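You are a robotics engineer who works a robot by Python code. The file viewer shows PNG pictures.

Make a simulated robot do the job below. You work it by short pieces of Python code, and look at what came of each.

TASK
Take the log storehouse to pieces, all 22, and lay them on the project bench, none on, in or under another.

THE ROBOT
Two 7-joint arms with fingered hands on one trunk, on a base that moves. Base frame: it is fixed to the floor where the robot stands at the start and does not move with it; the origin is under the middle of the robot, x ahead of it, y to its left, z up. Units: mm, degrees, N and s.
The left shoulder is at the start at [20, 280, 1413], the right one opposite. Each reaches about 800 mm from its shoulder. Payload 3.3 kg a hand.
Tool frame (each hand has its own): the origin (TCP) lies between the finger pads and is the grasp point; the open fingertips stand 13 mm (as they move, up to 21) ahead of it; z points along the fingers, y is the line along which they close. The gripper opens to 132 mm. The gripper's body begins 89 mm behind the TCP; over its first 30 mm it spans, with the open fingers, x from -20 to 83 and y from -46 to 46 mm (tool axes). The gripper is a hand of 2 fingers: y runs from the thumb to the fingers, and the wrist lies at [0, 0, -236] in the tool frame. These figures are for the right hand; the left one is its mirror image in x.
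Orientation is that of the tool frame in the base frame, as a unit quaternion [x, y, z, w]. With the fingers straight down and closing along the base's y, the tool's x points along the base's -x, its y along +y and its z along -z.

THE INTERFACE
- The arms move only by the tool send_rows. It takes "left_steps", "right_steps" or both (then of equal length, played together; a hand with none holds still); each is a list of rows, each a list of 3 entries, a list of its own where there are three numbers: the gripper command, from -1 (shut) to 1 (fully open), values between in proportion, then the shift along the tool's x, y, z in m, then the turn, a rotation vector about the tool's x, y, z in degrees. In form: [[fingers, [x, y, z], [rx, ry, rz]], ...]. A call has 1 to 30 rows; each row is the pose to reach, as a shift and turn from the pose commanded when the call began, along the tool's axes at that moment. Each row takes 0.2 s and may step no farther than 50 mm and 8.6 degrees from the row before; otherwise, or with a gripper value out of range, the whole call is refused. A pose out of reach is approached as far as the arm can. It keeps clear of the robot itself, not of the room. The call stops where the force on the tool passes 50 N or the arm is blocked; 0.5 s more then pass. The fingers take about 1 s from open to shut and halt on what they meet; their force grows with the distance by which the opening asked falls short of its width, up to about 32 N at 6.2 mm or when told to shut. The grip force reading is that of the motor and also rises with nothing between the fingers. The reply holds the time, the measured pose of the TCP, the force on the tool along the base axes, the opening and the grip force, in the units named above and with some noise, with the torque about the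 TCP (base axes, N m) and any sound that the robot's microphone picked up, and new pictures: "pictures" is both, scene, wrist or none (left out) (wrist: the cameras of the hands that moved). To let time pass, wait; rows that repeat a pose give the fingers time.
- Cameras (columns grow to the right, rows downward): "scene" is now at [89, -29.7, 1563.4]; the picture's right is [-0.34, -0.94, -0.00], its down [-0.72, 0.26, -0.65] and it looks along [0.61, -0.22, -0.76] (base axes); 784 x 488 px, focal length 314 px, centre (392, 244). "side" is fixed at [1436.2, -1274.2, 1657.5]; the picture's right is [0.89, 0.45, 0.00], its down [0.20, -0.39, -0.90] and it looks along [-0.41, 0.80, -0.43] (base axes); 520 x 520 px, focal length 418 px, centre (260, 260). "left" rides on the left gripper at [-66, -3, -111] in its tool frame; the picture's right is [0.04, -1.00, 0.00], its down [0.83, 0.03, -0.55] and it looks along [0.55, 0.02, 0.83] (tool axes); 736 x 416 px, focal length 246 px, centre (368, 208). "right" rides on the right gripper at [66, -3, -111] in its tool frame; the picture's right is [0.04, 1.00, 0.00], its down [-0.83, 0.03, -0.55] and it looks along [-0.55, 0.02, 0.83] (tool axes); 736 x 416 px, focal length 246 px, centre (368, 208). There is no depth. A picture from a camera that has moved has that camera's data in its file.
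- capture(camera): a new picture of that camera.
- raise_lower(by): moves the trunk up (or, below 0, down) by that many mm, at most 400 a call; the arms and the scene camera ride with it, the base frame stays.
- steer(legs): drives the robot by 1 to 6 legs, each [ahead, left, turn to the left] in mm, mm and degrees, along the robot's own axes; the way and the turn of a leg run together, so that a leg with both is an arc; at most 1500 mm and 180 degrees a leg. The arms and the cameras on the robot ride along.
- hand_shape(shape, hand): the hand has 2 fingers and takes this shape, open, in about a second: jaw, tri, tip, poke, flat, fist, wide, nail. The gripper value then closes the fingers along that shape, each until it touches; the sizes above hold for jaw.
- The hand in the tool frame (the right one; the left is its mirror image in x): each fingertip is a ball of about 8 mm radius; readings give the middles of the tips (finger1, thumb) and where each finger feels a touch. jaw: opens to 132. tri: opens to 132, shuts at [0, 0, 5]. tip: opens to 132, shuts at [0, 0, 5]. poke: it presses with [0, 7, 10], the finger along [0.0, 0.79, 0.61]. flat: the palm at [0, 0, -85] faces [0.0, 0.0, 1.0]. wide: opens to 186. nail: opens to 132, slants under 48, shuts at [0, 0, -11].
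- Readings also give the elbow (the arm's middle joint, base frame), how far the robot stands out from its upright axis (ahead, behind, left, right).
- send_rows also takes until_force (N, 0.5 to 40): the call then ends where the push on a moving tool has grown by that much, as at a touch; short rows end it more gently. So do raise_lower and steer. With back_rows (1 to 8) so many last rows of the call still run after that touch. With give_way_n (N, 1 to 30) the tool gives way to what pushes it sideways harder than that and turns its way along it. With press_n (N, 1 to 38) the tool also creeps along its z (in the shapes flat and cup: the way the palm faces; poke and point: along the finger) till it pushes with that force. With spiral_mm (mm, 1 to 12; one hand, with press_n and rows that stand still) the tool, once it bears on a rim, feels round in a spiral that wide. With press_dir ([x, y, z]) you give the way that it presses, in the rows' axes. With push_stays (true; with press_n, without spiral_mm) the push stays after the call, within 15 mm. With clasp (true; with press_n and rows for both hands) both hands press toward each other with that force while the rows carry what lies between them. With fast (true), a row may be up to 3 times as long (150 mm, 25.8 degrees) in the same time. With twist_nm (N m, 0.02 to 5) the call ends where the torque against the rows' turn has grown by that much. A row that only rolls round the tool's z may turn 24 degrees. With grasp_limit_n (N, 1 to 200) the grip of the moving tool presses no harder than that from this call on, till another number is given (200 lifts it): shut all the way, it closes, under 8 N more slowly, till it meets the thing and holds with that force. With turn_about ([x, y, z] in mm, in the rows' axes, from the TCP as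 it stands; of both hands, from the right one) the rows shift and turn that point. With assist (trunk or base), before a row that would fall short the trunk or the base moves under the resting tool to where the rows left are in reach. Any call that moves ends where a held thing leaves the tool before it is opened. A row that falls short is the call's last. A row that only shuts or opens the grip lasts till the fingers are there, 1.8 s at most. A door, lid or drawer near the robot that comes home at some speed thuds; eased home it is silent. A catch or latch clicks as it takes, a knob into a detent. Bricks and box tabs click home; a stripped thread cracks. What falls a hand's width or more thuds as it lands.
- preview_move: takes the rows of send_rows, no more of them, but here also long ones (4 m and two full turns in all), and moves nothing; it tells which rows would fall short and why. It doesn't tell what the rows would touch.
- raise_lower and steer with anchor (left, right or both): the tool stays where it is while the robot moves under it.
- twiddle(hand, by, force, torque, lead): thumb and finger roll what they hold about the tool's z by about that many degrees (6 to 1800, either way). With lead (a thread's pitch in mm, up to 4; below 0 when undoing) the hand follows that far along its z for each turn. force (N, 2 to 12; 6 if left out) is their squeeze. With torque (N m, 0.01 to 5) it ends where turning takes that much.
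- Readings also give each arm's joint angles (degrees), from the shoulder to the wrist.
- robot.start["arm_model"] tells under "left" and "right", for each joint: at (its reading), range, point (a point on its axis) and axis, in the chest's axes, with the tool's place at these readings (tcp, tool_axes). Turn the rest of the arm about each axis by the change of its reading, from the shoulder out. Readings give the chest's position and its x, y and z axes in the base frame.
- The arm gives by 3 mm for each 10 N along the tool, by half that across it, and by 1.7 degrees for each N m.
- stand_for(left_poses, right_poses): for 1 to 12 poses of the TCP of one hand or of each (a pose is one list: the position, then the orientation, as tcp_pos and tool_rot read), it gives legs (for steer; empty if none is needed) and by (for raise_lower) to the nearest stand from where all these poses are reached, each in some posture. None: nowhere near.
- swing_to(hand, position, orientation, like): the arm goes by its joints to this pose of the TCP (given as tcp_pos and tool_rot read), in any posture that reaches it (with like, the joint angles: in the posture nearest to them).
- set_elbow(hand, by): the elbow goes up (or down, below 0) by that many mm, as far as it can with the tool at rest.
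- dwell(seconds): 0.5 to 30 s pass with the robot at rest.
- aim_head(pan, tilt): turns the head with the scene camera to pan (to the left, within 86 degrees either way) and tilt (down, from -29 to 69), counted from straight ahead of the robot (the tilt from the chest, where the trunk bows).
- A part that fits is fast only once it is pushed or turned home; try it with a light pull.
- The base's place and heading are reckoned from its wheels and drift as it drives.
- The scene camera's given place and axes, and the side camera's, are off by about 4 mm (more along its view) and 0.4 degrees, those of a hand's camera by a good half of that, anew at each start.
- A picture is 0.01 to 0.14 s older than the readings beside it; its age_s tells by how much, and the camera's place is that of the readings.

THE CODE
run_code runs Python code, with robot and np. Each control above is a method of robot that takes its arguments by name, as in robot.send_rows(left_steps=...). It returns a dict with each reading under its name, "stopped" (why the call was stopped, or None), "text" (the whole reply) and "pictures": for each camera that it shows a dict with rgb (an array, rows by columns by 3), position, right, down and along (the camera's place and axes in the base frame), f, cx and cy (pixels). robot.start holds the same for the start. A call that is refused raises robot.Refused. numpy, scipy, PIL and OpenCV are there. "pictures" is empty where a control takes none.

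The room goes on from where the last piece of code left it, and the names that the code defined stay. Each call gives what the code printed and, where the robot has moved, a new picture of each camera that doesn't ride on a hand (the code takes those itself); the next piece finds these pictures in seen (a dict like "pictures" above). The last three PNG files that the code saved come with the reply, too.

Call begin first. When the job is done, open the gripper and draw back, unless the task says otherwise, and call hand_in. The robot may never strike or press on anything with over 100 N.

Request:
begin()

```text
The code runs in /workdir/runs/start0.
t: 0.0
left_tcp_pos: [347.1, -11.7, 1374.8]
left_tool_rot: [0.0, 1.0, 0.0, 0.0]
left_ft_force: [0.4, -0.5, -0.5]
left_wrist_torque: [-0.02, 0.01, -0.02]
left_finger_gap: 131.8
left_grip_force: 0.0
left_shape: jaw
left_fingertips: [[-0.1, 73.4, 4.9], [-0.5, -74.9, 5.2]]
left_joint angles: [155.0, -17.8, -132.1, 73.9, -29.0, 74.5, -68.2]
left_elbow: [151.8, 169.6, 1648.3]
right_tcp_pos: [418.9, -382.1, 1216.4]
right_tool_rot: [0.0, 1.0, 0.001, 0.001]
right_ft_force: [0.3, 0.0, -0.3]
right_wrist_torque: [0.01, 0.02, 0.05]
right_finger_gap: 131.6
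right_grip_force: 0.1
right_shape: jaw
right_fingertips: [[-0.1, 74.5, 4.6], [0.0, -74.0, 4.5]]
right_joint angles: [-43.4, 146.3, 31.5, 93.0, -59.8, 35.5, 49.2]
right_elbow: [211.9, -427.6, 1579.3]
trunk travel left (down, up): [-694.0, 67.0]
robot x, y, heading: [2.2, 0.2, 0.1]
stands out: [469.0, 280.0, 343.0, 508.0]
chest position: [5.3, -2.8, 1411.7]
chest axes: [[1.0, 0.0, -0.0041], [0.0, 1.0, 0.0019], [0.0041, -0.0019, 1.0]]
head pan, tilt: [-20.0, 49.5]
at 0 s; pictures: scene, side
```

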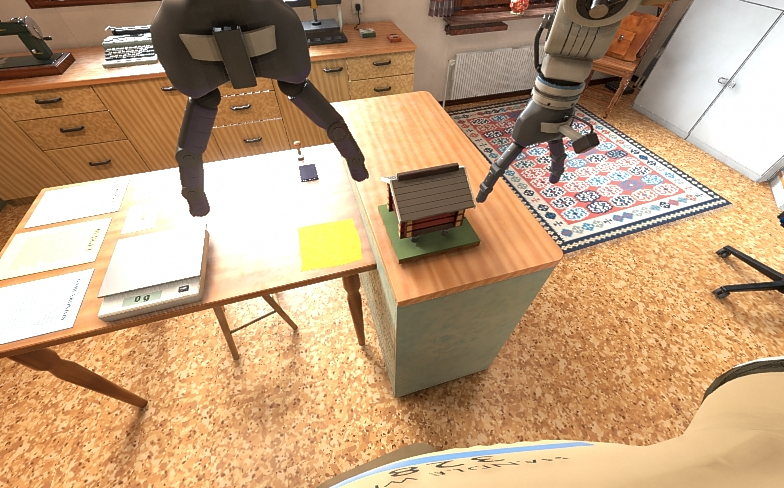

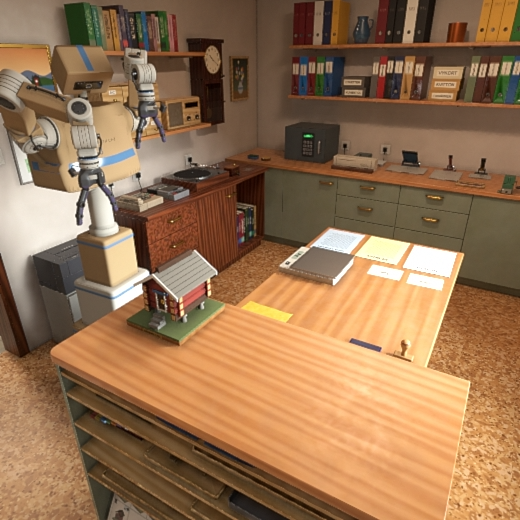

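```python
import numpy as np, cv2, json
from PIL import Image
s=robot.start
print(s.keys())
for k,v in s['pictures'].items():
    print(k,{a:(b if a!='rgb' else b.shape) for a,b in v.items()})
print(s['arm_model'])
def crop(img,x0,y0,x1,y1,sc,name):
    im=Image.fromarray(img[y0:y1,x0:x1]).resize((int((x1-x0)*sc),int((y1-y0)*sc)),Image.BICUBIC); im.save(name)
crop(s['pictures']['scene']['rgb'],350,140,510,280,6,'a.png')
crop(s['pictures']['side']['rgb'],110,235,240,355,7,'b.png')
```

```text
dict_keys(['stopped', 'text', 't', 'left_tcp_pos', 'left_tool_rot', 'left_ft_force', 'left_wrist_torque', 'left_finger_gap', 'left_grip_force', 'left_shape', 'left_fingertips', 'left_joint angles', 'left_elbow', 'right_tcp_pos', 'right_tool_rot', 'right_ft_force', 'right_wrist_torque', 'right_finger_gap', 'right_grip_force', 'right_shape', 'right_fingertips', 'right_joint angles', 'right_elbow', 'trunk travel left (down, up)', 'robot x, y, heading', 'stands out', 'chest position', 'chest axes', 'head pan, tilt', 'pictures', 'arm_model'])
scene {'position': array([  89. ,  -29.7, 1563.4]), 'right': array([-3.412e-01, -9.400e-01, -6.000e-04]), 'down': array([-0.7173,  0.2608, -0.6461]), 'along': array([ 0.6075, -0.22  , -0.7633]), 'f': 314.1, 'cx': 392.0, 'cy': 244.0, 'age_s': 0.047, 'rgb': (488, 784, 3)}
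right {'position': array([ 354.9, -385.1, 1327.3]), 'right': array([-0.0417,  0.9992,  0.0016]), 'down': array([0.833 , 0.0339, 0.5521]), 'along': array([ 0.5516,  0.0244, -0.8337]), 'f': 245.5, 'cx': 368.0, 'cy': 208.0, 'age_s': 0.026, 'rgb': (416, 736, 3)}
left {'position': array([ 414.1,  -14.5, 1485.3]), 'right': array([-0.0419, -0.9991, -0.0013]), 'down': array([-0.8318,  0.0342,  0.5539]), 'along': array([-0.5534,  0.0243, -0.8325]), 'f': 245.5, 'cx': 368.0, 'cy': 208.0, 'age_s': 0.021, 'rgb': (416, 736, 3)}
side {'position': array([ 1436.2, -1274.2,  1657.5]), 'right': array([0.8922, 0.4516, 0.    ]), 'down': array([ 0.196 , -0.3872, -0.9009]), 'along': array([-0.4069,  0.8038, -0.434 ]), 'f': 417.5, 'cx': 260.0, 'cy': 260.0, 'age_s': 0.097, 'rgb': (520, 520, 3)}
{'left': {'at': [155.03, -17.84, -132.06, 73.9, -28.98, 74.53, -68.16], 'range': [[-66.0, 170.0], [-23.0, 147.0], [-147.0, 147.0], [2.0, 144.0], [-84.0, 84.0], [-115.0, 115.0], [-172.0, 172.0]], 'point': [[15.2, 216.8, 0.5], [15.2, 282.9, 0.4], [50.1, 256.3, 76.0], [145.9, 174.1, 238.5], [272.2, 20.0, 220.9], [335.6, -5.5, 202.5], [336.0, -5.6, 147.5]], 'axis': [[0.0, -1.0, 0.0019], [-0.908, 0.0008, 0.4191], [-0.3989, 0.3048, -0.8649], [0.7602, 0.6374, -0.126], [-0.241, 0.0965, -0.9657], [0.3727, 0.928, -0.0003], [-0.0067, 0.003, 1.0]], 'slides': [False, False, False, False, False, False, False], 'tcp': [337.2, -6.2, -33.8], 'tool_axes': [[-1.0, 0.0007, -0.0067], [0.0007, 1.0, -0.003], [0.0067, -0.003, -1.0]]}, 'right': {'at': [-43.43, 146.32, 31.46, 93.04, -59.75, 35.52, 49.25], 'range': [[-66.0, 170.0], [-23.0, 147.0], [-147.0, 147.0], [2.0, 144.0], [-84.0, 84.0], [-115.0, 115.0], [-172.0, 172.0]], 'point': [[15.2, -211.5, 1.4], [15.2, -277.5, 1.5], [65.0, -325.9, 54.5], [204.4, -426.4, 167.7], [377.9,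 -349.9, 103.9], [409.4, -376.9, 46.6], [409.8, -377.0, -8.4]], 'axis': [[0.0, -1.0, 0.0019], [-0.7285, 0.0013, 0.685], [0.5701, -0.5534, 0.6073], [-0.0561, 0.7112, 0.7008], [0.6128, -0.5296, 0.5865], [0.6527, 0.7576, 0.0022], [0.0066, -0.0029, -1.0]], 'slides': [False, False, False, False, False, False, False], 'tcp': [411.0, -377.5, -189.8], 'tool_axes': [[-1.0, -0.0001, -0.0066], [-0.0001, 1.0, -0.0029], [0.0066, -0.0029, -1.0]]}}
at 0 s; pictures: a.png, b.png
```

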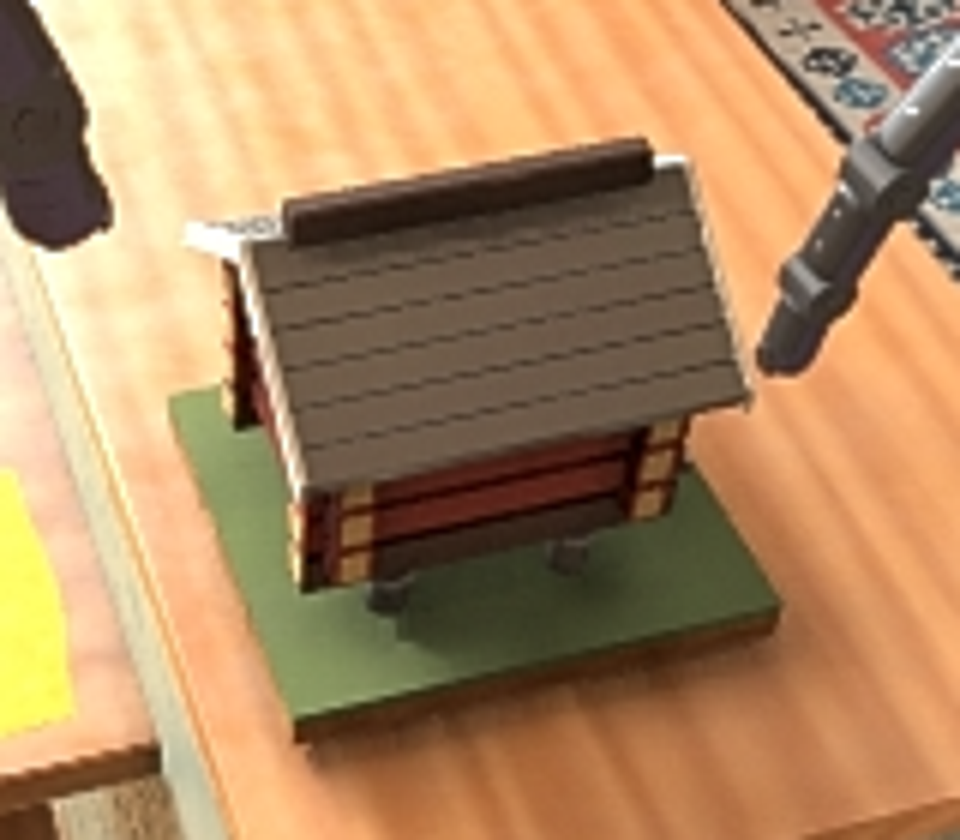

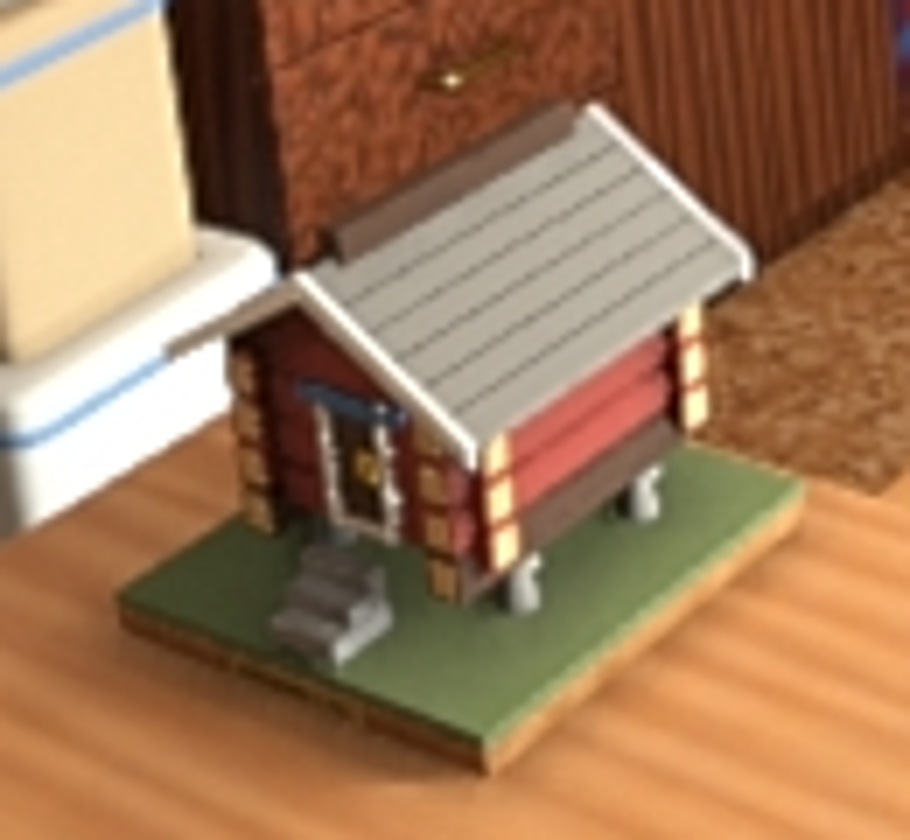

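```python
from scipy.spatial.transform import Rotation as Rot
def ray(c,u,v):
    d=np.array(c['along'])+np.array(c['right'])*(u-c['cx'])/c['f']+np.array(c['down'])*(v-c['cy'])/c['f']
    return np.array(c['position'],float), d/np.linalg.norm(d)
def tri(*obs):
    A=np.zeros((3,3));b=np.zeros(3);rs=[]
    for c,u,v in obs:
        p,d=ray(c,u,v);M=np.eye(3)-np.outer(d,d);A+=M;b+=M@p;rs.append((p,M))
    x=np.linalg.solve(A,b)
    return x.round(1),[round(float(np.linalg.norm(M@(x-p))),1) for p,M in rs]
def onz(c,u,v,z):
    p,d=ray(c,u,v);return (p+d*(z-p[2])/d[2]).round(1)
def proj(c,P):
    q=np.array(P,float)-np.array(c['position']);w=q@np.array(c['along'])
    return np.stack([c['cx']+c['f']*(q@np.array(c['right']))/w,c['cy']+c['f']*(q@np.array(c['down']))/w],-1)
S0=s['pictures']['scene'];D0=s['pictures']['side']
print('base nr',tri((S0,479.7,240.5),(D0,127.1,320.3)))
print('base fl',tri((S0,378.3,206.3),(D0,224.7,304.3)))
print('ridge r',tri((S0,350+645/6,140+143/6),(D0,110+330/7,235+228/7)))
print('ridge l',tri((S0,350+288/6,140+203/6),(D0,110+572/7,235+103/7)))
print('bench nr',tri((S0,562,258),(D0,51,352)))
print('bench fl',tri((S0,332,102),(D0,470,381)))
Image.fromarray(s['pictures']['right']['rgb']).resize((1472,832),Image.BICUBIC).save('a.png')
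Image.fromarray(s['pictures']['left']['rgb']).save('b.png')
```

```text
base nr (array([ 545.3, -458.7,  897.7]), [2.4, 2.4])
base fl (array([ 774.9, -234.3,  898.4]), [1.1, 1.1])
ridge r (array([ 654.1, -411.1, 1091.8]), [1.9, 1.9])
ridge l (array([ 669.2, -256.1, 1091. ]), [0.7, 0.7])
bench nr (array([ 429.8, -659.8,  869.8]), [2.6, 2.6])
bench fl (array([1543.3, -257.3,  881.7]), [5.7, 5.7])
at 0 s; pictures: a.png, b.png
```

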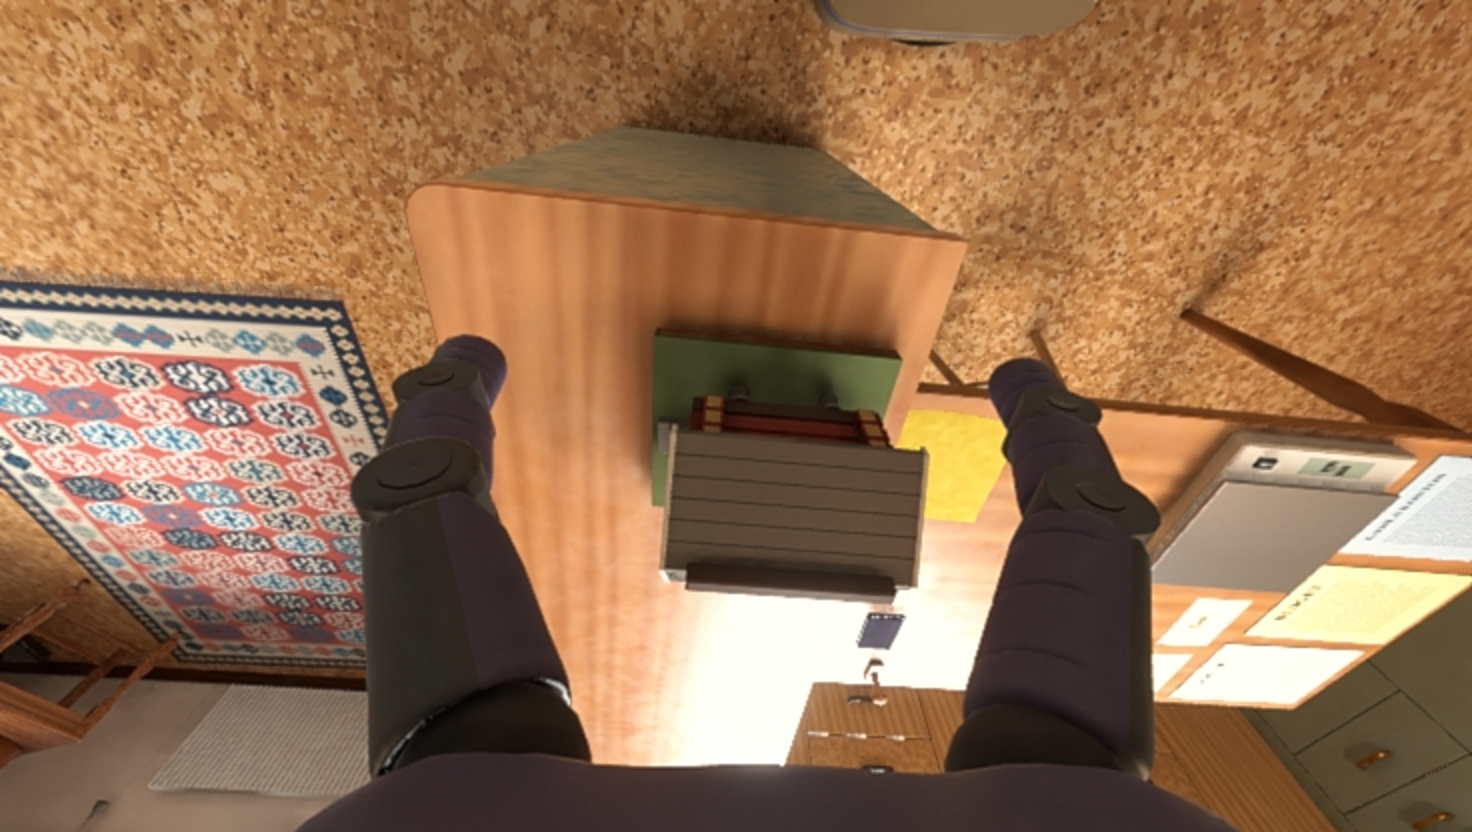

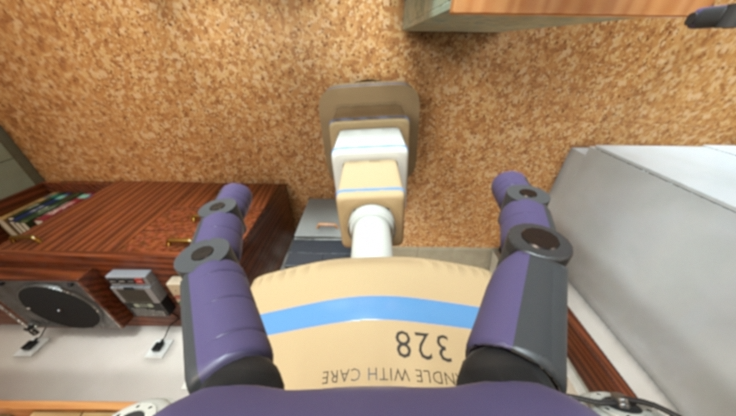

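```python
import time
R0=s['pictures']['right'];L0=s['pictures']['left']
print('bench nl',tri((S0,397,304),(R0,967/2,240/2)))
print('base nl',tri((S0,399.2,259.2),(R0,900/2,358/2)))
print('base nr',tri((S0,479.7,240.5),(R0,654/2,336/2),(D0,127.1,320.3)))
for n,(u,v) in dict(nl=(397,304),nr=(563,258),fr=(428,91),fl=(332,102)).items(): print(n,onz(S0,u,v,877))
print('side', [onz(D0,u,v,877) for u,v in [(51,352),(470,381),(232,305)]])
print('desk', tri((S0,376,263),(R0,917/2,390/2)), tri((S0,305,271),(R0,1005/2,420/2)))
print('desk on 760',[onz(S0,u,v,760) for u,v in [(376,263),(0,348),(45,188)]])
print('panel floor',[onz(S0,u,v,0) for u,v in [(394,397),(489,370)]],[onz(R0,u/2,v/2,0) for u,v in [(620,128),(820,148)]])
print('robot base',[onz(R0,u/2,v/2,z) for u,v in [(930,42),(830,15),(1090,10)] for z in (100,250)])
print('robot base',[onz(L0,u,v,z) for u,v in [(368,82),(322,95),(418,95)] for z in (100,250)])
print('chair',[onz(S0,u,v,0) for u,v in [(720,255),(718,297)]])
for P in [[660,-335,1080],[660,-335,930],[500,-600,885],[750,-600,885],[900,-400,885]]:
    print(P,robot.stand_for(right_poses=[P+[0,1,0,0]]))
```

```text
bench nl (array([ 455.3, -173.3,  871.1]), [3.1, 3.1])
base nl (array([ 559.6, -219.3,  904.5]), [1.8, 1.8])
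base nr (array([ 547.2, -457.1,  898.5]), [0.8, 5.0, 4.9])
nl [ 449. -173.  877.]
nr [ 426.6 -653.5  877. ]
fr [1493.2 -725.5  877. ]
fl [1541.6 -260.4  877. ]
side [array([ 436.3, -666.6,  877. ]), array([1547. , -242.6,  877. ]), array([ 781.3, -198.8,  877. ])]
desk (array([ 621.6, -169.3,  843. ]), [8.6, 8.6]) (array([748.4,  34.9, 719.6]), [0.5, 0.5])
desk on 760 [array([ 671.3, -186.2,  760. ]), array([743.8, 825.5, 760. ]), array([1469.3,  928.2,  760. ])]
panel floor [array([ 460.2, -173.2,    0. ]), array([ 416.7, -649.9,    0. ])] [array([ 438.4, -650.5,    0. ]), array([ 459.9, -178.3,    0. ])]
robot base [array([257.6,   0. , 100. ]), array([269.5, -47.1, 250. ]), array([ 224.3, -205.4,  100. ]), array([ 240.2, -227.4,  250. ]), array([195.7, 297.3, 100. ]), array([215.1, 213.9, 250. ])]
robot base [array([257.2,  -6.1, 100. ]), array([274.2,  -7. , 250. ]), array([206.8, 234.9, 100. ]), array([229.3, 207.9, 250. ]), array([ 186. , -262.8,  100. ]), array([ 210.7, -235.9,  250. ])]
chair [array([  538.4, -2399.9,     0. ]), array([  326. , -2092.2,     0. ])]
[660, -335, 1080] {'stopped': None, 'text': 'legs: [[225.0, 0.0, 0.0]]\nby: 0.0', 'legs': [[225.0, 0.0, 0.0]], 'by': 0.0, 'pictures': {}}
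[660, -335, 930] {'stopped': None, 'text': 'legs: [[225.0, 0.0, 0.0]]\nby: -100.0', 'legs': [[225.0, 0.0, 0.0]], 'by': -100.0, 'pictures': {}}
[500, -600, 885] {'stopped': None, 'text': 'legs: [[150.0, -75.0, 0.0]]\nby: -100.0', 'legs': [[150.0, -75.0, 0.0]], 'by': -100.0, 'pictures': {}}
[750, -600, 885] {'stopped': None, 'text': 'legs: [[150.0, -300.0, 0.0], [0.0, 0.0, 30.0]]\nby: -200.0', 'legs': [[150.0, -300.0, 0.0], [0.0, 0.0, 30.0]], 'by': -200.0, 'pictures': {}}
[900, -400, 885] {'stopped': None, 'text': 'legs: [[525.0, 150.0, 0.0]]\nby: -200.0', 'legs': [[525.0, 150.0, 0.0]], 'by': -200.0, 'pictures': {}}
at 0 s; pictures: scene, side
```

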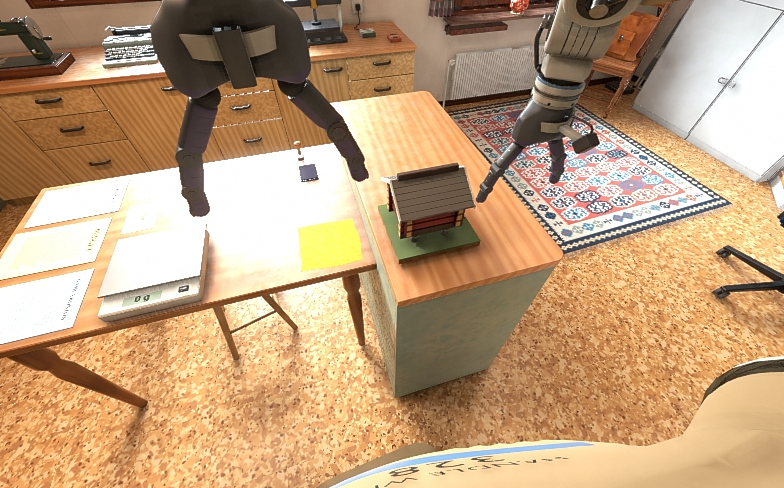

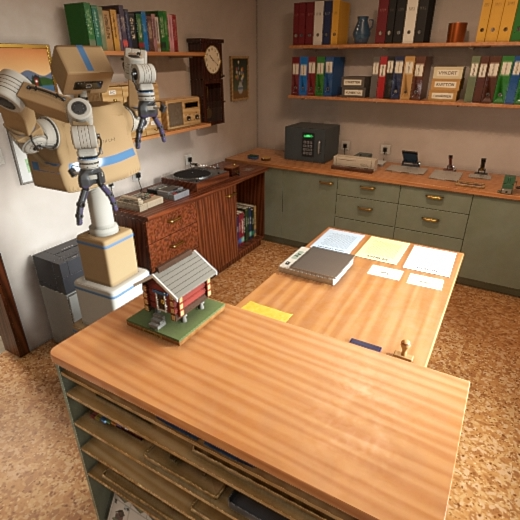

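```python
crop(L0['rgb'],290,60,450,220,6,'a.png')
from scipy.optimize import least_squares
AM=s['arm_model']
def fk(hand,q,allp=False):
    m=AM[hand];R=np.eye(3);t=np.zeros(3);pts=[]
    for i in range(7):
        p=np.array(m['point'][i]);a=np.array(m['axis'][i]);a=a/np.linalg.norm(a)
        pts.append(R@p+t)
        Ri=Rot.from_rotvec(a*np.radians(q[i]-m['at'][i])).as_matrix()
        t=R@(p-Ri@p)+t;R=R@Ri
    T=R@np.array(m['tcp'])+t;A=R@np.array(m['tool_axes']).T
    return (T,A,pts) if allp else (T,A)
for h in ('left','right'):
    for q in ([0,0,0,2,0,0,0],[90,0,0,2,0,0,0],[0,90,0,2,0,0,0],[0,0,0,90,0,0,0]):
        T,A,p=fk(h,q,True);print(h,q,T.round(),A.round(2).T.tolist(),np.round(p[1]),np.round(p[3]),np.round(p[5]))
```

```text
left [0, 0, 0, 2, 0, 0, 0] [  36.  281. -797.] [[-0.0, 1.0, -0.0], [1.0, 0.0, 0.04], [0.04, -0.0, -1.0]] [ 15. 283.   0.] [  45.  282. -291.] [  27.  282. -560.]
left [90, 0, 0, 2, 0, 0, 0] [812. 283.  21.] [[0.0, 1.0, -0.0], [-0.04, 0.0, 1.0], [1.0, 0.0, 0.04]] [ 15. 283.   0.] [306. 283.  30.] [576. 283.  12.]
left [0, 90, 0, 2, 0, 0, 0] [ 3.30e+01  1.08e+03 -1.00e+00] [[-0.0, 0.0, 1.0], [1.0, -0.03, 0.0], [0.03, 1.0, -0.0]] [ 15. 283.   0.] [ 44. 574.  -0.] [ 25. 844.  -1.]
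left [0, 0, 0, 90, 0, 0, 0] [ 550.  282. -317.] [[-0.0, 1.0, -0.0], [-0.0, 0.0, 1.0], [1.0, 0.0, 0.0]] [ 15. 283.   0.] [  45.  282. -291.] [ 313.  282. -318.]
right [0, 0, 0, 2, 0, 0, 0] [  36. -279. -795.] [[-0.0, 1.0, -0.0], [1.0, 0.0, 0.04], [0.04, -0.0, -1.0]] [  15. -277.    2.] [  45. -278. -290.] [  27. -278. -559.]
right [90, 0, 0, 2, 0, 0, 0] [ 812. -277.   22.] [[-0.0, 1.0, -0.0], [-0.04, 0.0, 1.0], [1.0, 0.0, 0.04]] [  15. -277.    2.] [ 306. -277.   31.] [ 576. -277.   13.]
right [0, 90, 0, 2, 0, 0, 0] [   33. -1075.     3.] [[0.0, -0.0, -1.0], [1.0, 0.03, 0.0], [0.03, -1.0, 0.0]] [  15. -277.    2.] [  44. -569.    2.] [  25. -838.    3.]
right [0, 0, 0, 90, 0, 0, 0] [ 550. -278. -316.] [[-0.0, 1.0, -0.0], [-0.0, 0.0, 1.0], [1.0, 0.0, 0.0]] [  15. -277.    2.] [  45. -278. -290.] [ 313. -278. -317.]
at 0 s; pictures: a.png
```

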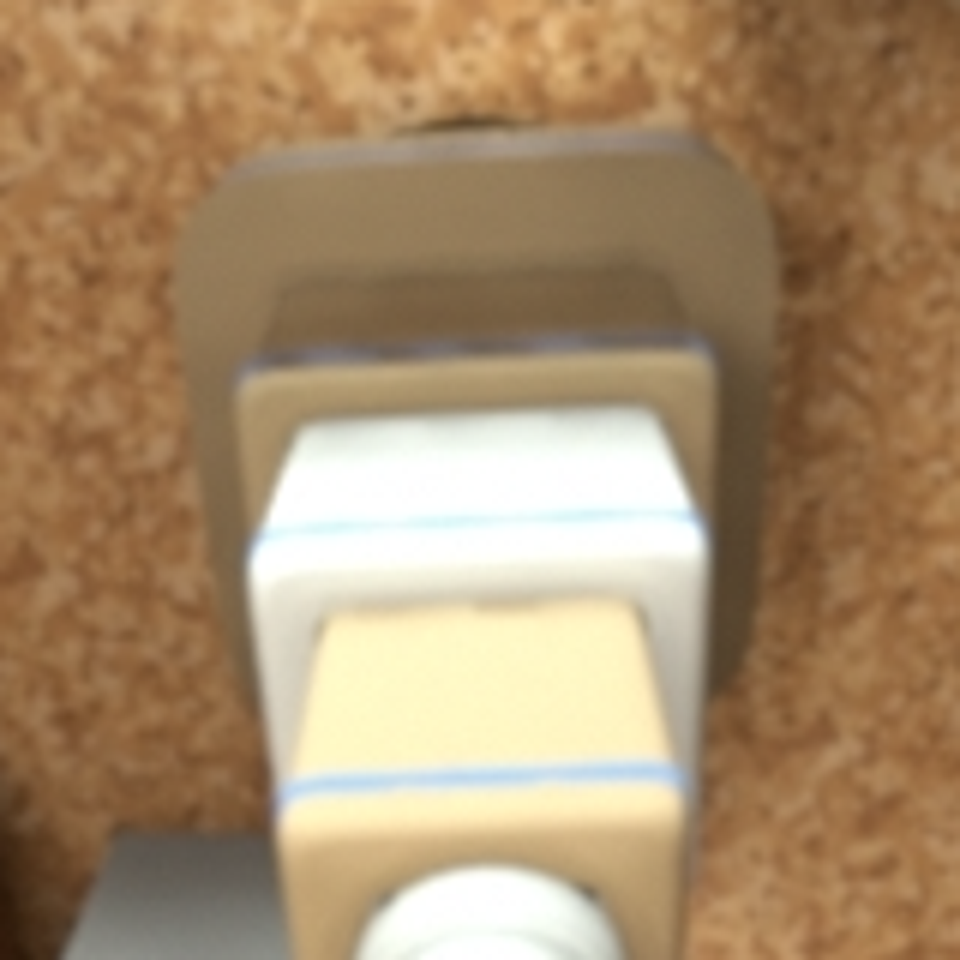

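```python
def Rz(a): return Rot.from_euler('z',a,degrees=True).as_matrix()
def Rx(a): return Rot.from_euler('x',a,degrees=True).as_matrix()
def Ry(a): return Rot.from_euler('y',a,degrees=True).as_matrix()
DOWN=Rot.from_quat([0,1,0,0]).as_matrix()
def down(yaw): return Rz(yaw)@DOWN
def _rv(a,th):
    K=np.array([[0,-a[2],a[1]],[a[2],0,-a[0]],[-a[1],a[0],0]]);return np.eye(3)+np.sin(th)*K+(1-np.cos(th))*K@K
_M={h:(np.array(AM[h]['point']),np.array(AM[h]['axis'])/np.linalg.norm(AM[h]['axis'],axis=1)[:,None],np.array(AM[h]['at']),np.array(AM[h]['range']),np.array(AM[h]['tcp']),np.array(AM[h]['tool_axes']).T) for h in AM}
def fkj(hand,q):
    P,Ax,at,rg,tcp,TA=_M[hand];R=np.eye(3);t=np.zeros(3);pts=[];axs=[]
    for i in range(7):
        pts.append(R@P[i]+t);axs.append(R@Ax[i])
        Ri=_rv(Ax[i],np.radians(q[i]-at[i]));t=R@(P[i]-Ri@P[i])+t;R=R@Ri
    T=R@tcp+t;A=R@TA;pts=np.array(pts);axs=np.array(axs)
    J=np.vstack([np.cross(axs,T-pts).T,axs.T*200])*np.pi/180
    return T,A,J,pts
def ik(hand,P,A,q0,margin=4,it=60):
    rg=_M[hand][3];lo=rg[:,0]+margin;hi=rg[:,1]-margin;lo[3]=12;q=np.clip(np.array(q0,float),lo,hi)
    for k in range(it):
        T,B,J,pts=fkj(hand,q);e=np.r_[P-T,Rot.from_matrix(A@B.T).as_rotvec()*200]
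        if np.linalg.norm(e)<0.5: return q,pts
        W=np.ones(7)
        for _ in range(3):
            Jw=J*W;dq=Jw.T@np.linalg.solve(Jw@Jw.T+0.02*np.eye(6),e)
            bad=((q<=lo+1e-6)&(dq<0))|((q>=hi-1e-6)&(dq>0))
            if not bad.any():break
            W[bad]=0
        m=np.abs(dq).max()
        if m>15:dq*=15/m
        q=np.clip(q+dq,lo,hi)
    return None,None
SEEDS={'left':[[30,60,-40,80,0,60,0],[0,80,-60,80,40,60,0],[60,40,-60,80,-40,-60,0],[155,-17,-132,74,-29,74,-68],[0,40,20,90,0,-60,0],[-40,120,-30,90,60,40,0],[-30,60,40,90,60,-60,0]]}
SEEDS['right']=[[q[0],q[1],-q[2],q[3],-q[4],q[5],-q[6]] for q in SEEDS['left']]
def reach(hand,P,A,stand,cz):
    Rb=Rz(stand[2]);Pc=Rb.T@(np.array(P,float)-np.array([stand[0],stand[1],cz]))-np.array([5,-3,0]);Ac=Rb.T@A
    for sd in SEEDS[hand]:
        q,pts=ik(hand,Pc,Ac,sd,it=40)
        if q is not None: return q
    return None
t0=time.time()
for stand,cz in [((620,-975,-3),1300)]:
  for yaw in (177,87):
    print(stand,cz,yaw)
    for y in range(-200,-701,-80):
        print(y,''.join('#' if reach('left',[x,y,885],down(yaw),stand,cz) is not None else '.' for x in range(450,1251,80)))
for P,A in [([660,-335,1130],down(177)),([660,-335,1130],down(87)),([660,-335,900],down(87)),([660,-335,900],down(177))]:
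    q=reach('left',P,A,(620,-975,-3),1300);print(None if q is None else q.round())
print(time.time()-t0)
```

```text
(620, -975, -3) 1300 177
-200 .#####.....
-280 #######....
-360 ########...
-440 #########..
-520 #########..
-600 #....#####.
-680 .....#####.
(620, -975, -3) 1300 87
-200 .#####.....
-280 #######....
-360 ########...
-440 #########..
-520 #########..
-600 #....#####.
-680 .....#####.
[ -41.  140. -117.  105.   71.   32.   21.]
[  44.  143.  -67.  105.  -72.   31. -116.]
[  8. 114. -96. 102.  -2.  12. -93.]
[-33. 115. -81. 101.  24.  10.   9.]
18.491791486740112
at 0 s; pictures: none, as the robot has not moved
```

```python
print('rug corner',onz(R0,171,150,0), 'white thing',onz(L0,570,147,0),onz(L0,552,185,0),onz(L0,736,147,0))
r=robot.aim_head(pan=-86,tilt=50)
C=r['pictures']['scene'];Image.fromarray(C['rgb']).resize((1568,976),Image.BICUBIC).save('a.png')
im=C['rgb'].copy()
for x in range(-400,1201,200):
    for y in range(-1600,-399,200):
        u,v=proj(C,[x,y,0]);cv2.circle(im,(int(u),int(v)),2,(0,0,255),-1)
        if x%400==0 and y%400==0: cv2.putText(im,f'{x},{y}',(int(u),int(v)),0,0.35,(0,0,0),1)
Image.fromarray(im).resize((1568,976),Image.BICUBIC).save('a.png')
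```

```text
rug corner [  888.7 -1464.9     0. ] white thing [ -168.9 -1247.6     0. ] [ -436.2 -1235.3     0. ] [ -211.6 -2278.7     0. ]
at 2 s; pictures: scene, side, a.png
```

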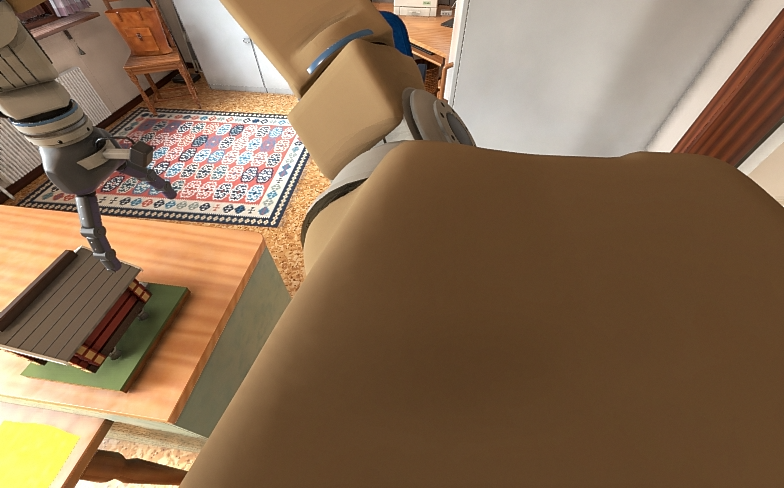

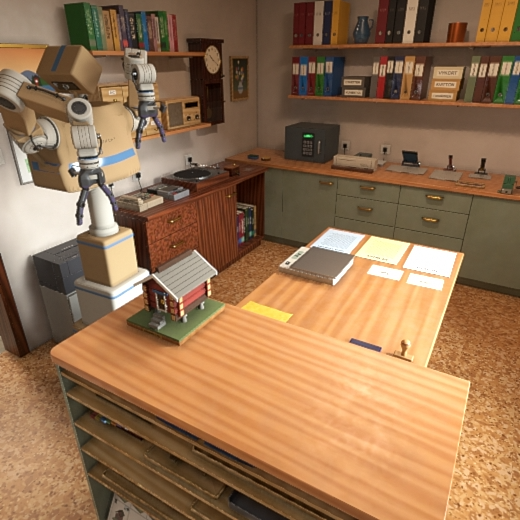

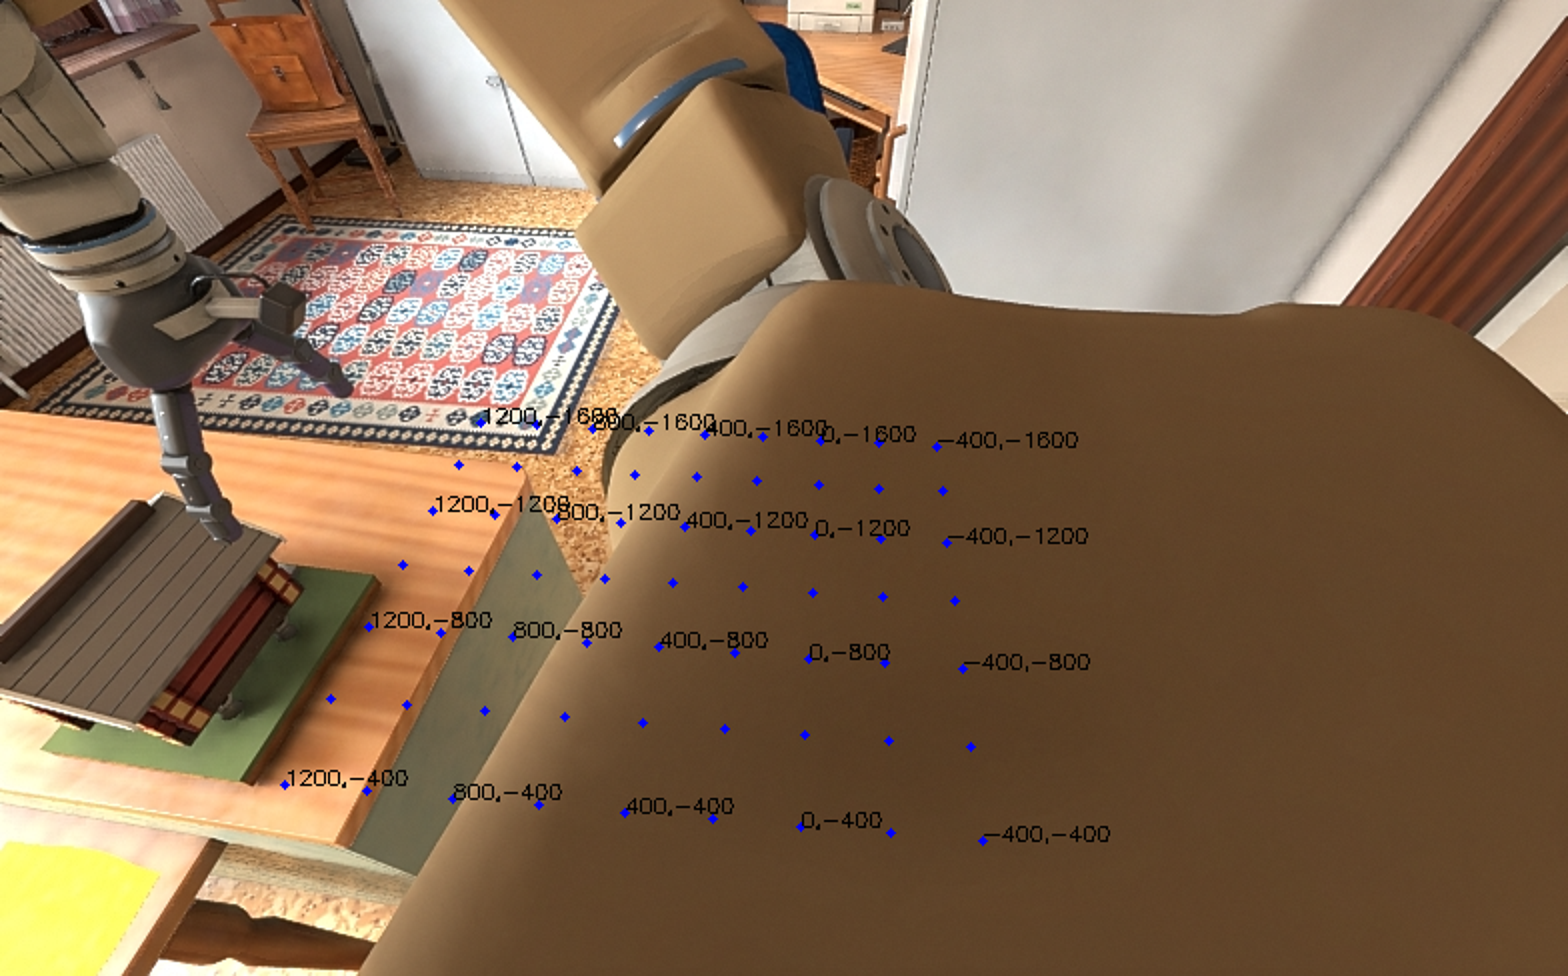

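```python
def brief(r,keys=('stopped','robot x, y, heading','stands out')):
    print({k:r.get(k) for k in keys})
robot.aim_head(pan=0,tilt=55)
r=robot.steer(legs=[[70,0,0],[0,-600,0]]);brief(r)
print(r['text'])
c=robot.capture(camera='left')['pictures']['left'];Image.fromarray(c['rgb']).resize((1472,832),Image.BICUBIC).save('a.png')
```

```text
{'stopped': None, 'robot x, y, heading': [69.7, -596.6, -0.2], 'stands out': [469.0, 284.0, 344.0, 505.0]}
t: 8.4
left_tcp_pos: [417.5, -605.5, 1374.7]
left_tool_rot: [0.002, 1.0, 0.0, 0.0]
left_ft_force: [-0.2, 0.3, -0.2]
left_wrist_torque: [0.0, 0.0, 0.01]
left_finger_gap: 131.8
left_grip_force: 0.0
left_shape: jaw
left_fingertips: [[-0.1, 73.4, 4.9], [-0.5, -74.9, 5.2]]
left_joint angles: [155.0, -17.7, -132.2, 74.0, -29.0, 74.6, -68.3]
left_elbow: [221.9, -424.6, 1649.4]
right_tcp_pos: [489.5, -976.3, 1217.2]
right_tool_rot: [0.001, 1.0, 0.0, 0.0]
right_ft_force: [-0.6, -0.9, -0.9]
right_wrist_torque: [0.01, -0.04, 0.0]
right_finger_gap: 131.6
right_grip_force: 0.1
right_shape: jaw
right_fingertips: [[-0.1, 74.5, 4.6], [0.0, -74.0, 4.5]]
right_joint angles: [-43.4, 146.4, 31.6, 93.1, -59.8, 35.6, 49.4]
right_elbow: [279.2, -1024.3, 1578.8]
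trunk travel left (down, up): [-694.0, 67.0]
robot x, y, heading: [69.7, -596.6, -0.2]
stands out: [469.0, 284.0, 344.0, 505.0]
chest position: [75.5, -596.8, 1412.3]
chest axes: [[1.0, -0.0032, -0.0041], [0.0032, 1.0, 0.0008], [0.0041, -0.0009, 1.0]]
head pan, tilt: [0.0, 54.9]
at 8 s; pictures: scene, side, a.png
```

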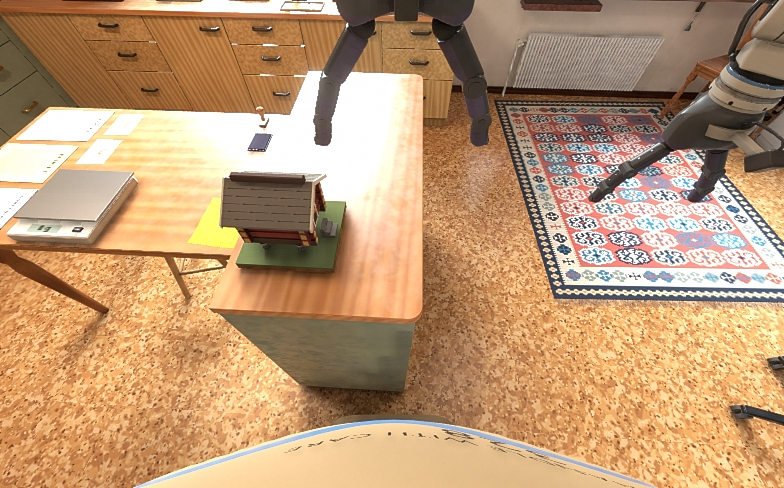

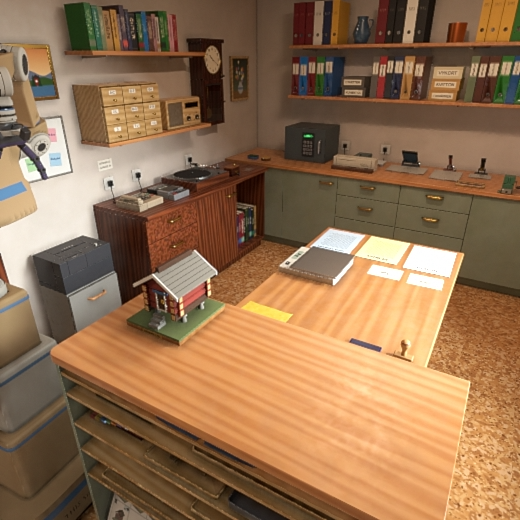

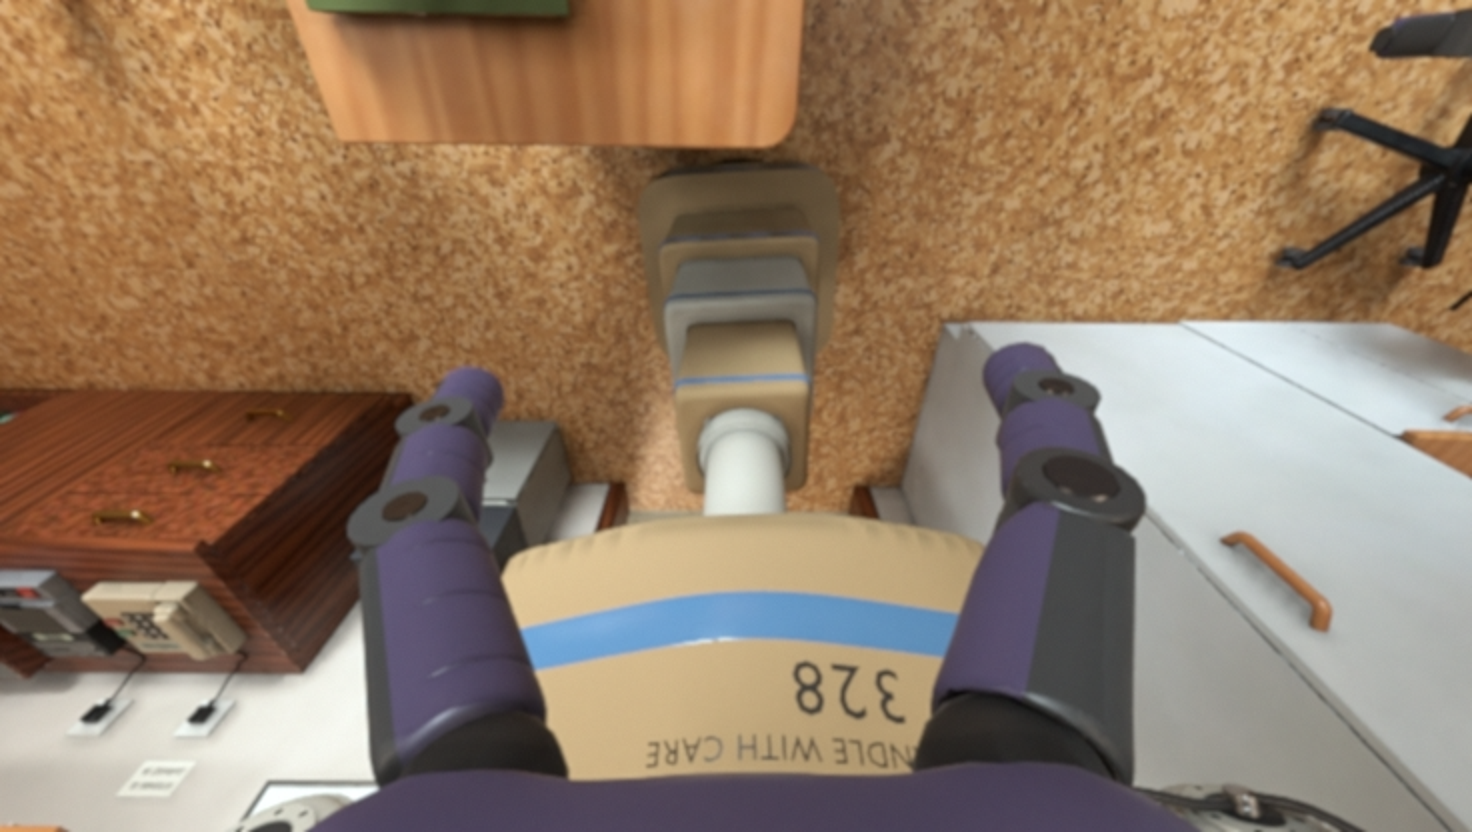

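```python
L1=c;S1=seen['scene']
print('cab',onz(L1,945/2,324/2,0),onz(L1,903/2,487/2,0))
print('bench corner',onz(L1,797/2,148/2,877),onz(L1,803/2,0,877),onz(L1,340/2,141/2,877))
print('bench edge',[onz(S1,u,v,877) for u,v in [(423,321),(423,200),(423,78),(208,310)]])
print('floor corner',onz(S1,406,393,0),onz(S1,305,386,0))
print('chair',onz(S1,730,410,0),onz(L1,1320/2,120/2,0),onz(L1,1285/2,258/2,0))
print('base',[onz(L1,u/2,v/2,z) for u,v in [(640,210),(840,200),(740,160)] for z in (0,100,200)])
crop(S1['rgb'],210,160,360,285,7,'a.png')
```

```text
cab [ -178.2 -1254.3     0. ] [ -877.5 -1219.1     0. ]
bench corner [ 427.  -672.5  877. ] [ 551.1 -675.3  877. ] [ 456.  -177.5  877. ]
bench edge [array([ 421.6, -667.4,  877. ]), array([ 789.7, -689.7,  877. ]), array([1478.3, -731.3,  877. ]), array([ 450.1, -174.2,  877. ])]
floor corner [ 420.2 -660.4    0. ] [ 451.6 -197.2    0. ]
chair [  345.5 -2087.4     0. ] [  348.5 -2117.5     0. ] [  -10.8 -2230.1     0. ]
base [array([ 210. , -322.8,    0. ]), array([ 228.4, -342.1,  100. ]), array([ 246.8, -361.3,  200. ]), array([ 210.9, -888.5,    0. ]), array([ 229.3, -869.6,  100. ]), array([ 247.7, -850.8,  200. ]), array([ 323.8, -611.8,    0. ]), array([ 334.5, -611.5,  100. ]), array([ 345.3, -611.3,  200. ])]
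at 8 s; pictures: a.png
```

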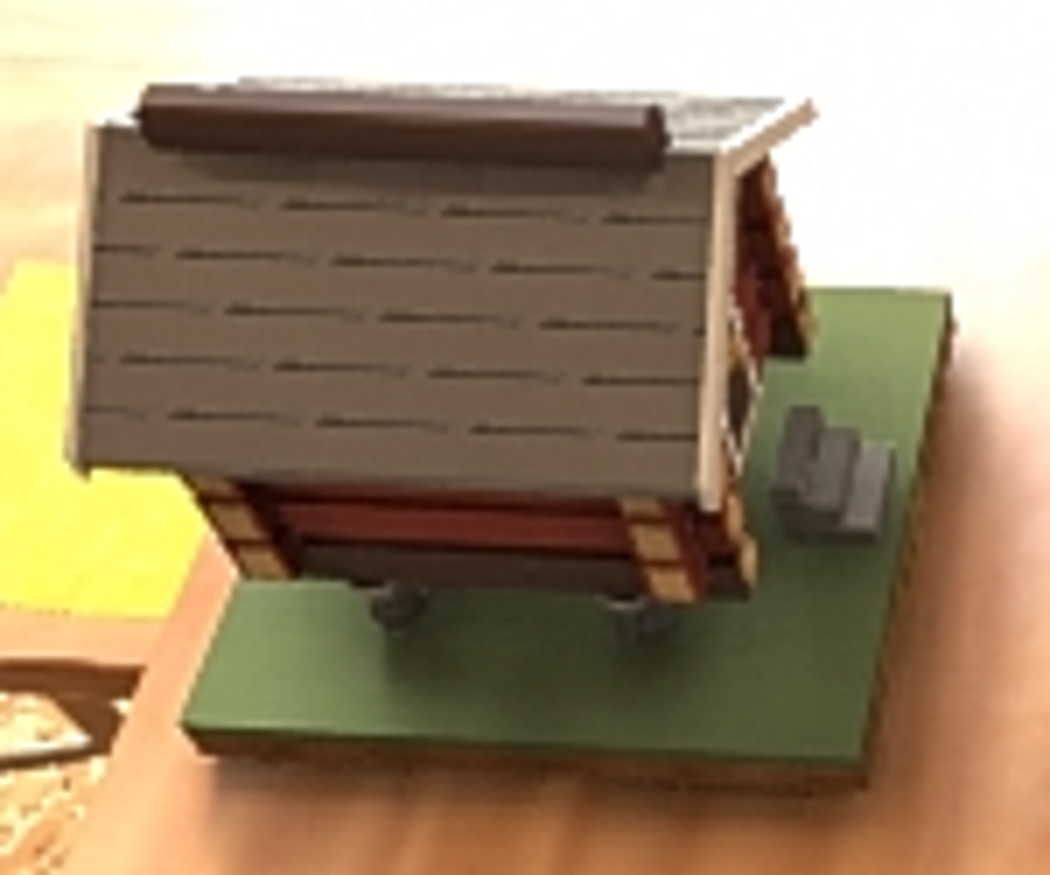

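```python
r=robot.steer(legs=[[25,-375,0],[0,0,-3.1]]);brief(r)
c=robot.capture(camera='left')['pictures']['left'];Image.fromarray(c['rgb']).resize((1472,832),Image.BICUBIC).save('a.png');L2=c
```

```text
{'stopped': None, 'robot x, y, heading': [94.7, -966.7, -3.4], 'stands out': [469.0, 282.0, 343.0, 508.0]}
at 12 s; pictures: scene, side, a.png
```

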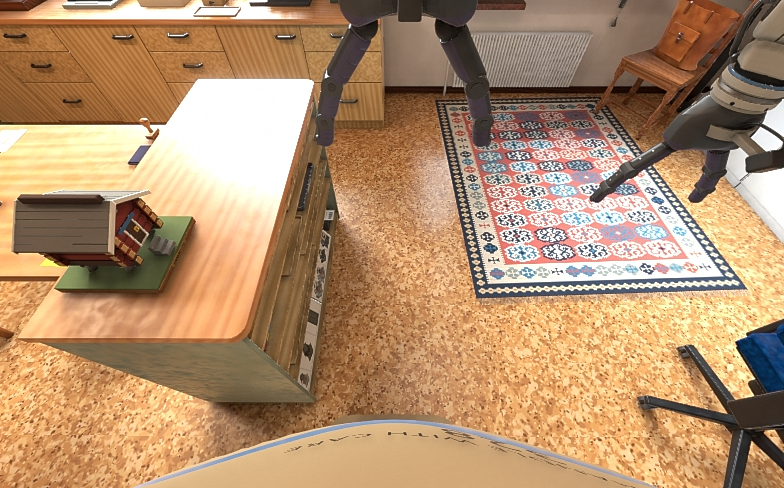

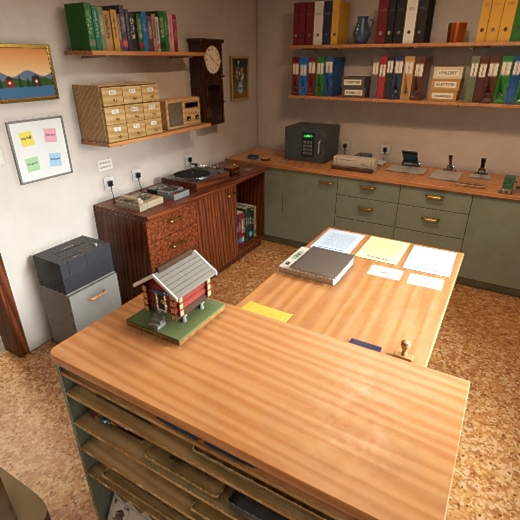

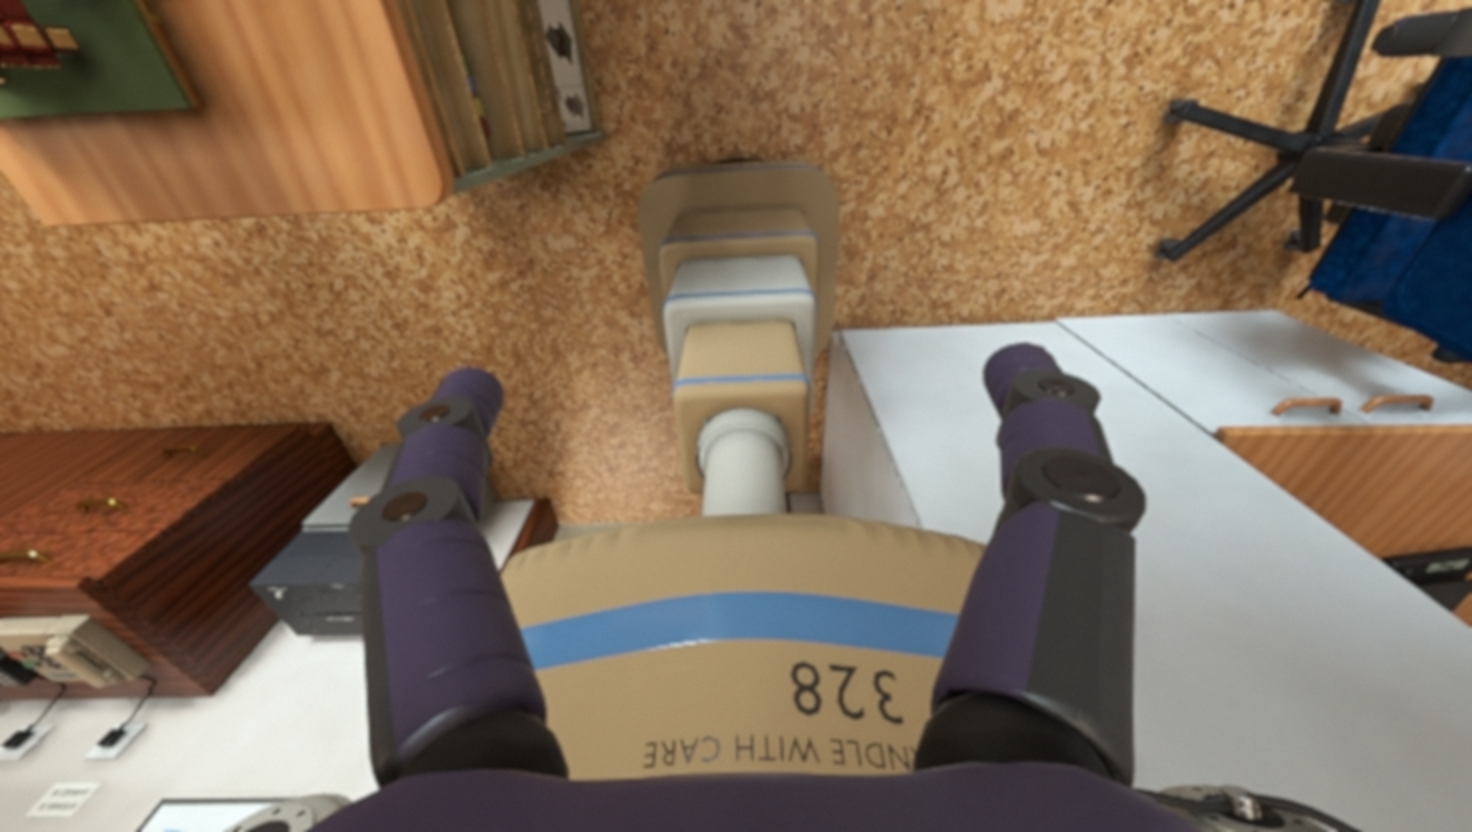

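```python
S2=seen['scene']
def torob(P,r=r):
    x,y,h=r['robot x, y, heading'];return (Rz(h).T@(np.array(P)-[x,y,0])).round()
print([torob(onz(S2,u,v,877)) for u,v in [(245,338),(280,205),(314,80)]],[torob(onz(S2,u,v,0)) for u,v in [(316,402),(340,217)]],torob(onz(L2,605/2,135/2,0)))
r=robot.steer(legs=[[330,0,0]]);brief(r)
c=robot.capture(camera='left')['pictures']['left'];Image.fromarray(c['rgb']).resize((1472,832),Image.BICUBIC).save('a.png');L3=c
```

```text
[array([315., 319., 877.]), array([703., 320., 877.]), array([1396.,  318.,  877.])] [array([316., 340.,   0.]), array([1390.,  331.,    0.])] [329. 336.   0.]
{'stopped': None, 'robot x, y, heading': [416.5, -985.9, -3.7], 'stands out': [467.0, 284.0, 343.0, 508.0]}
at 15 s; pictures: scene, side, a.png
```

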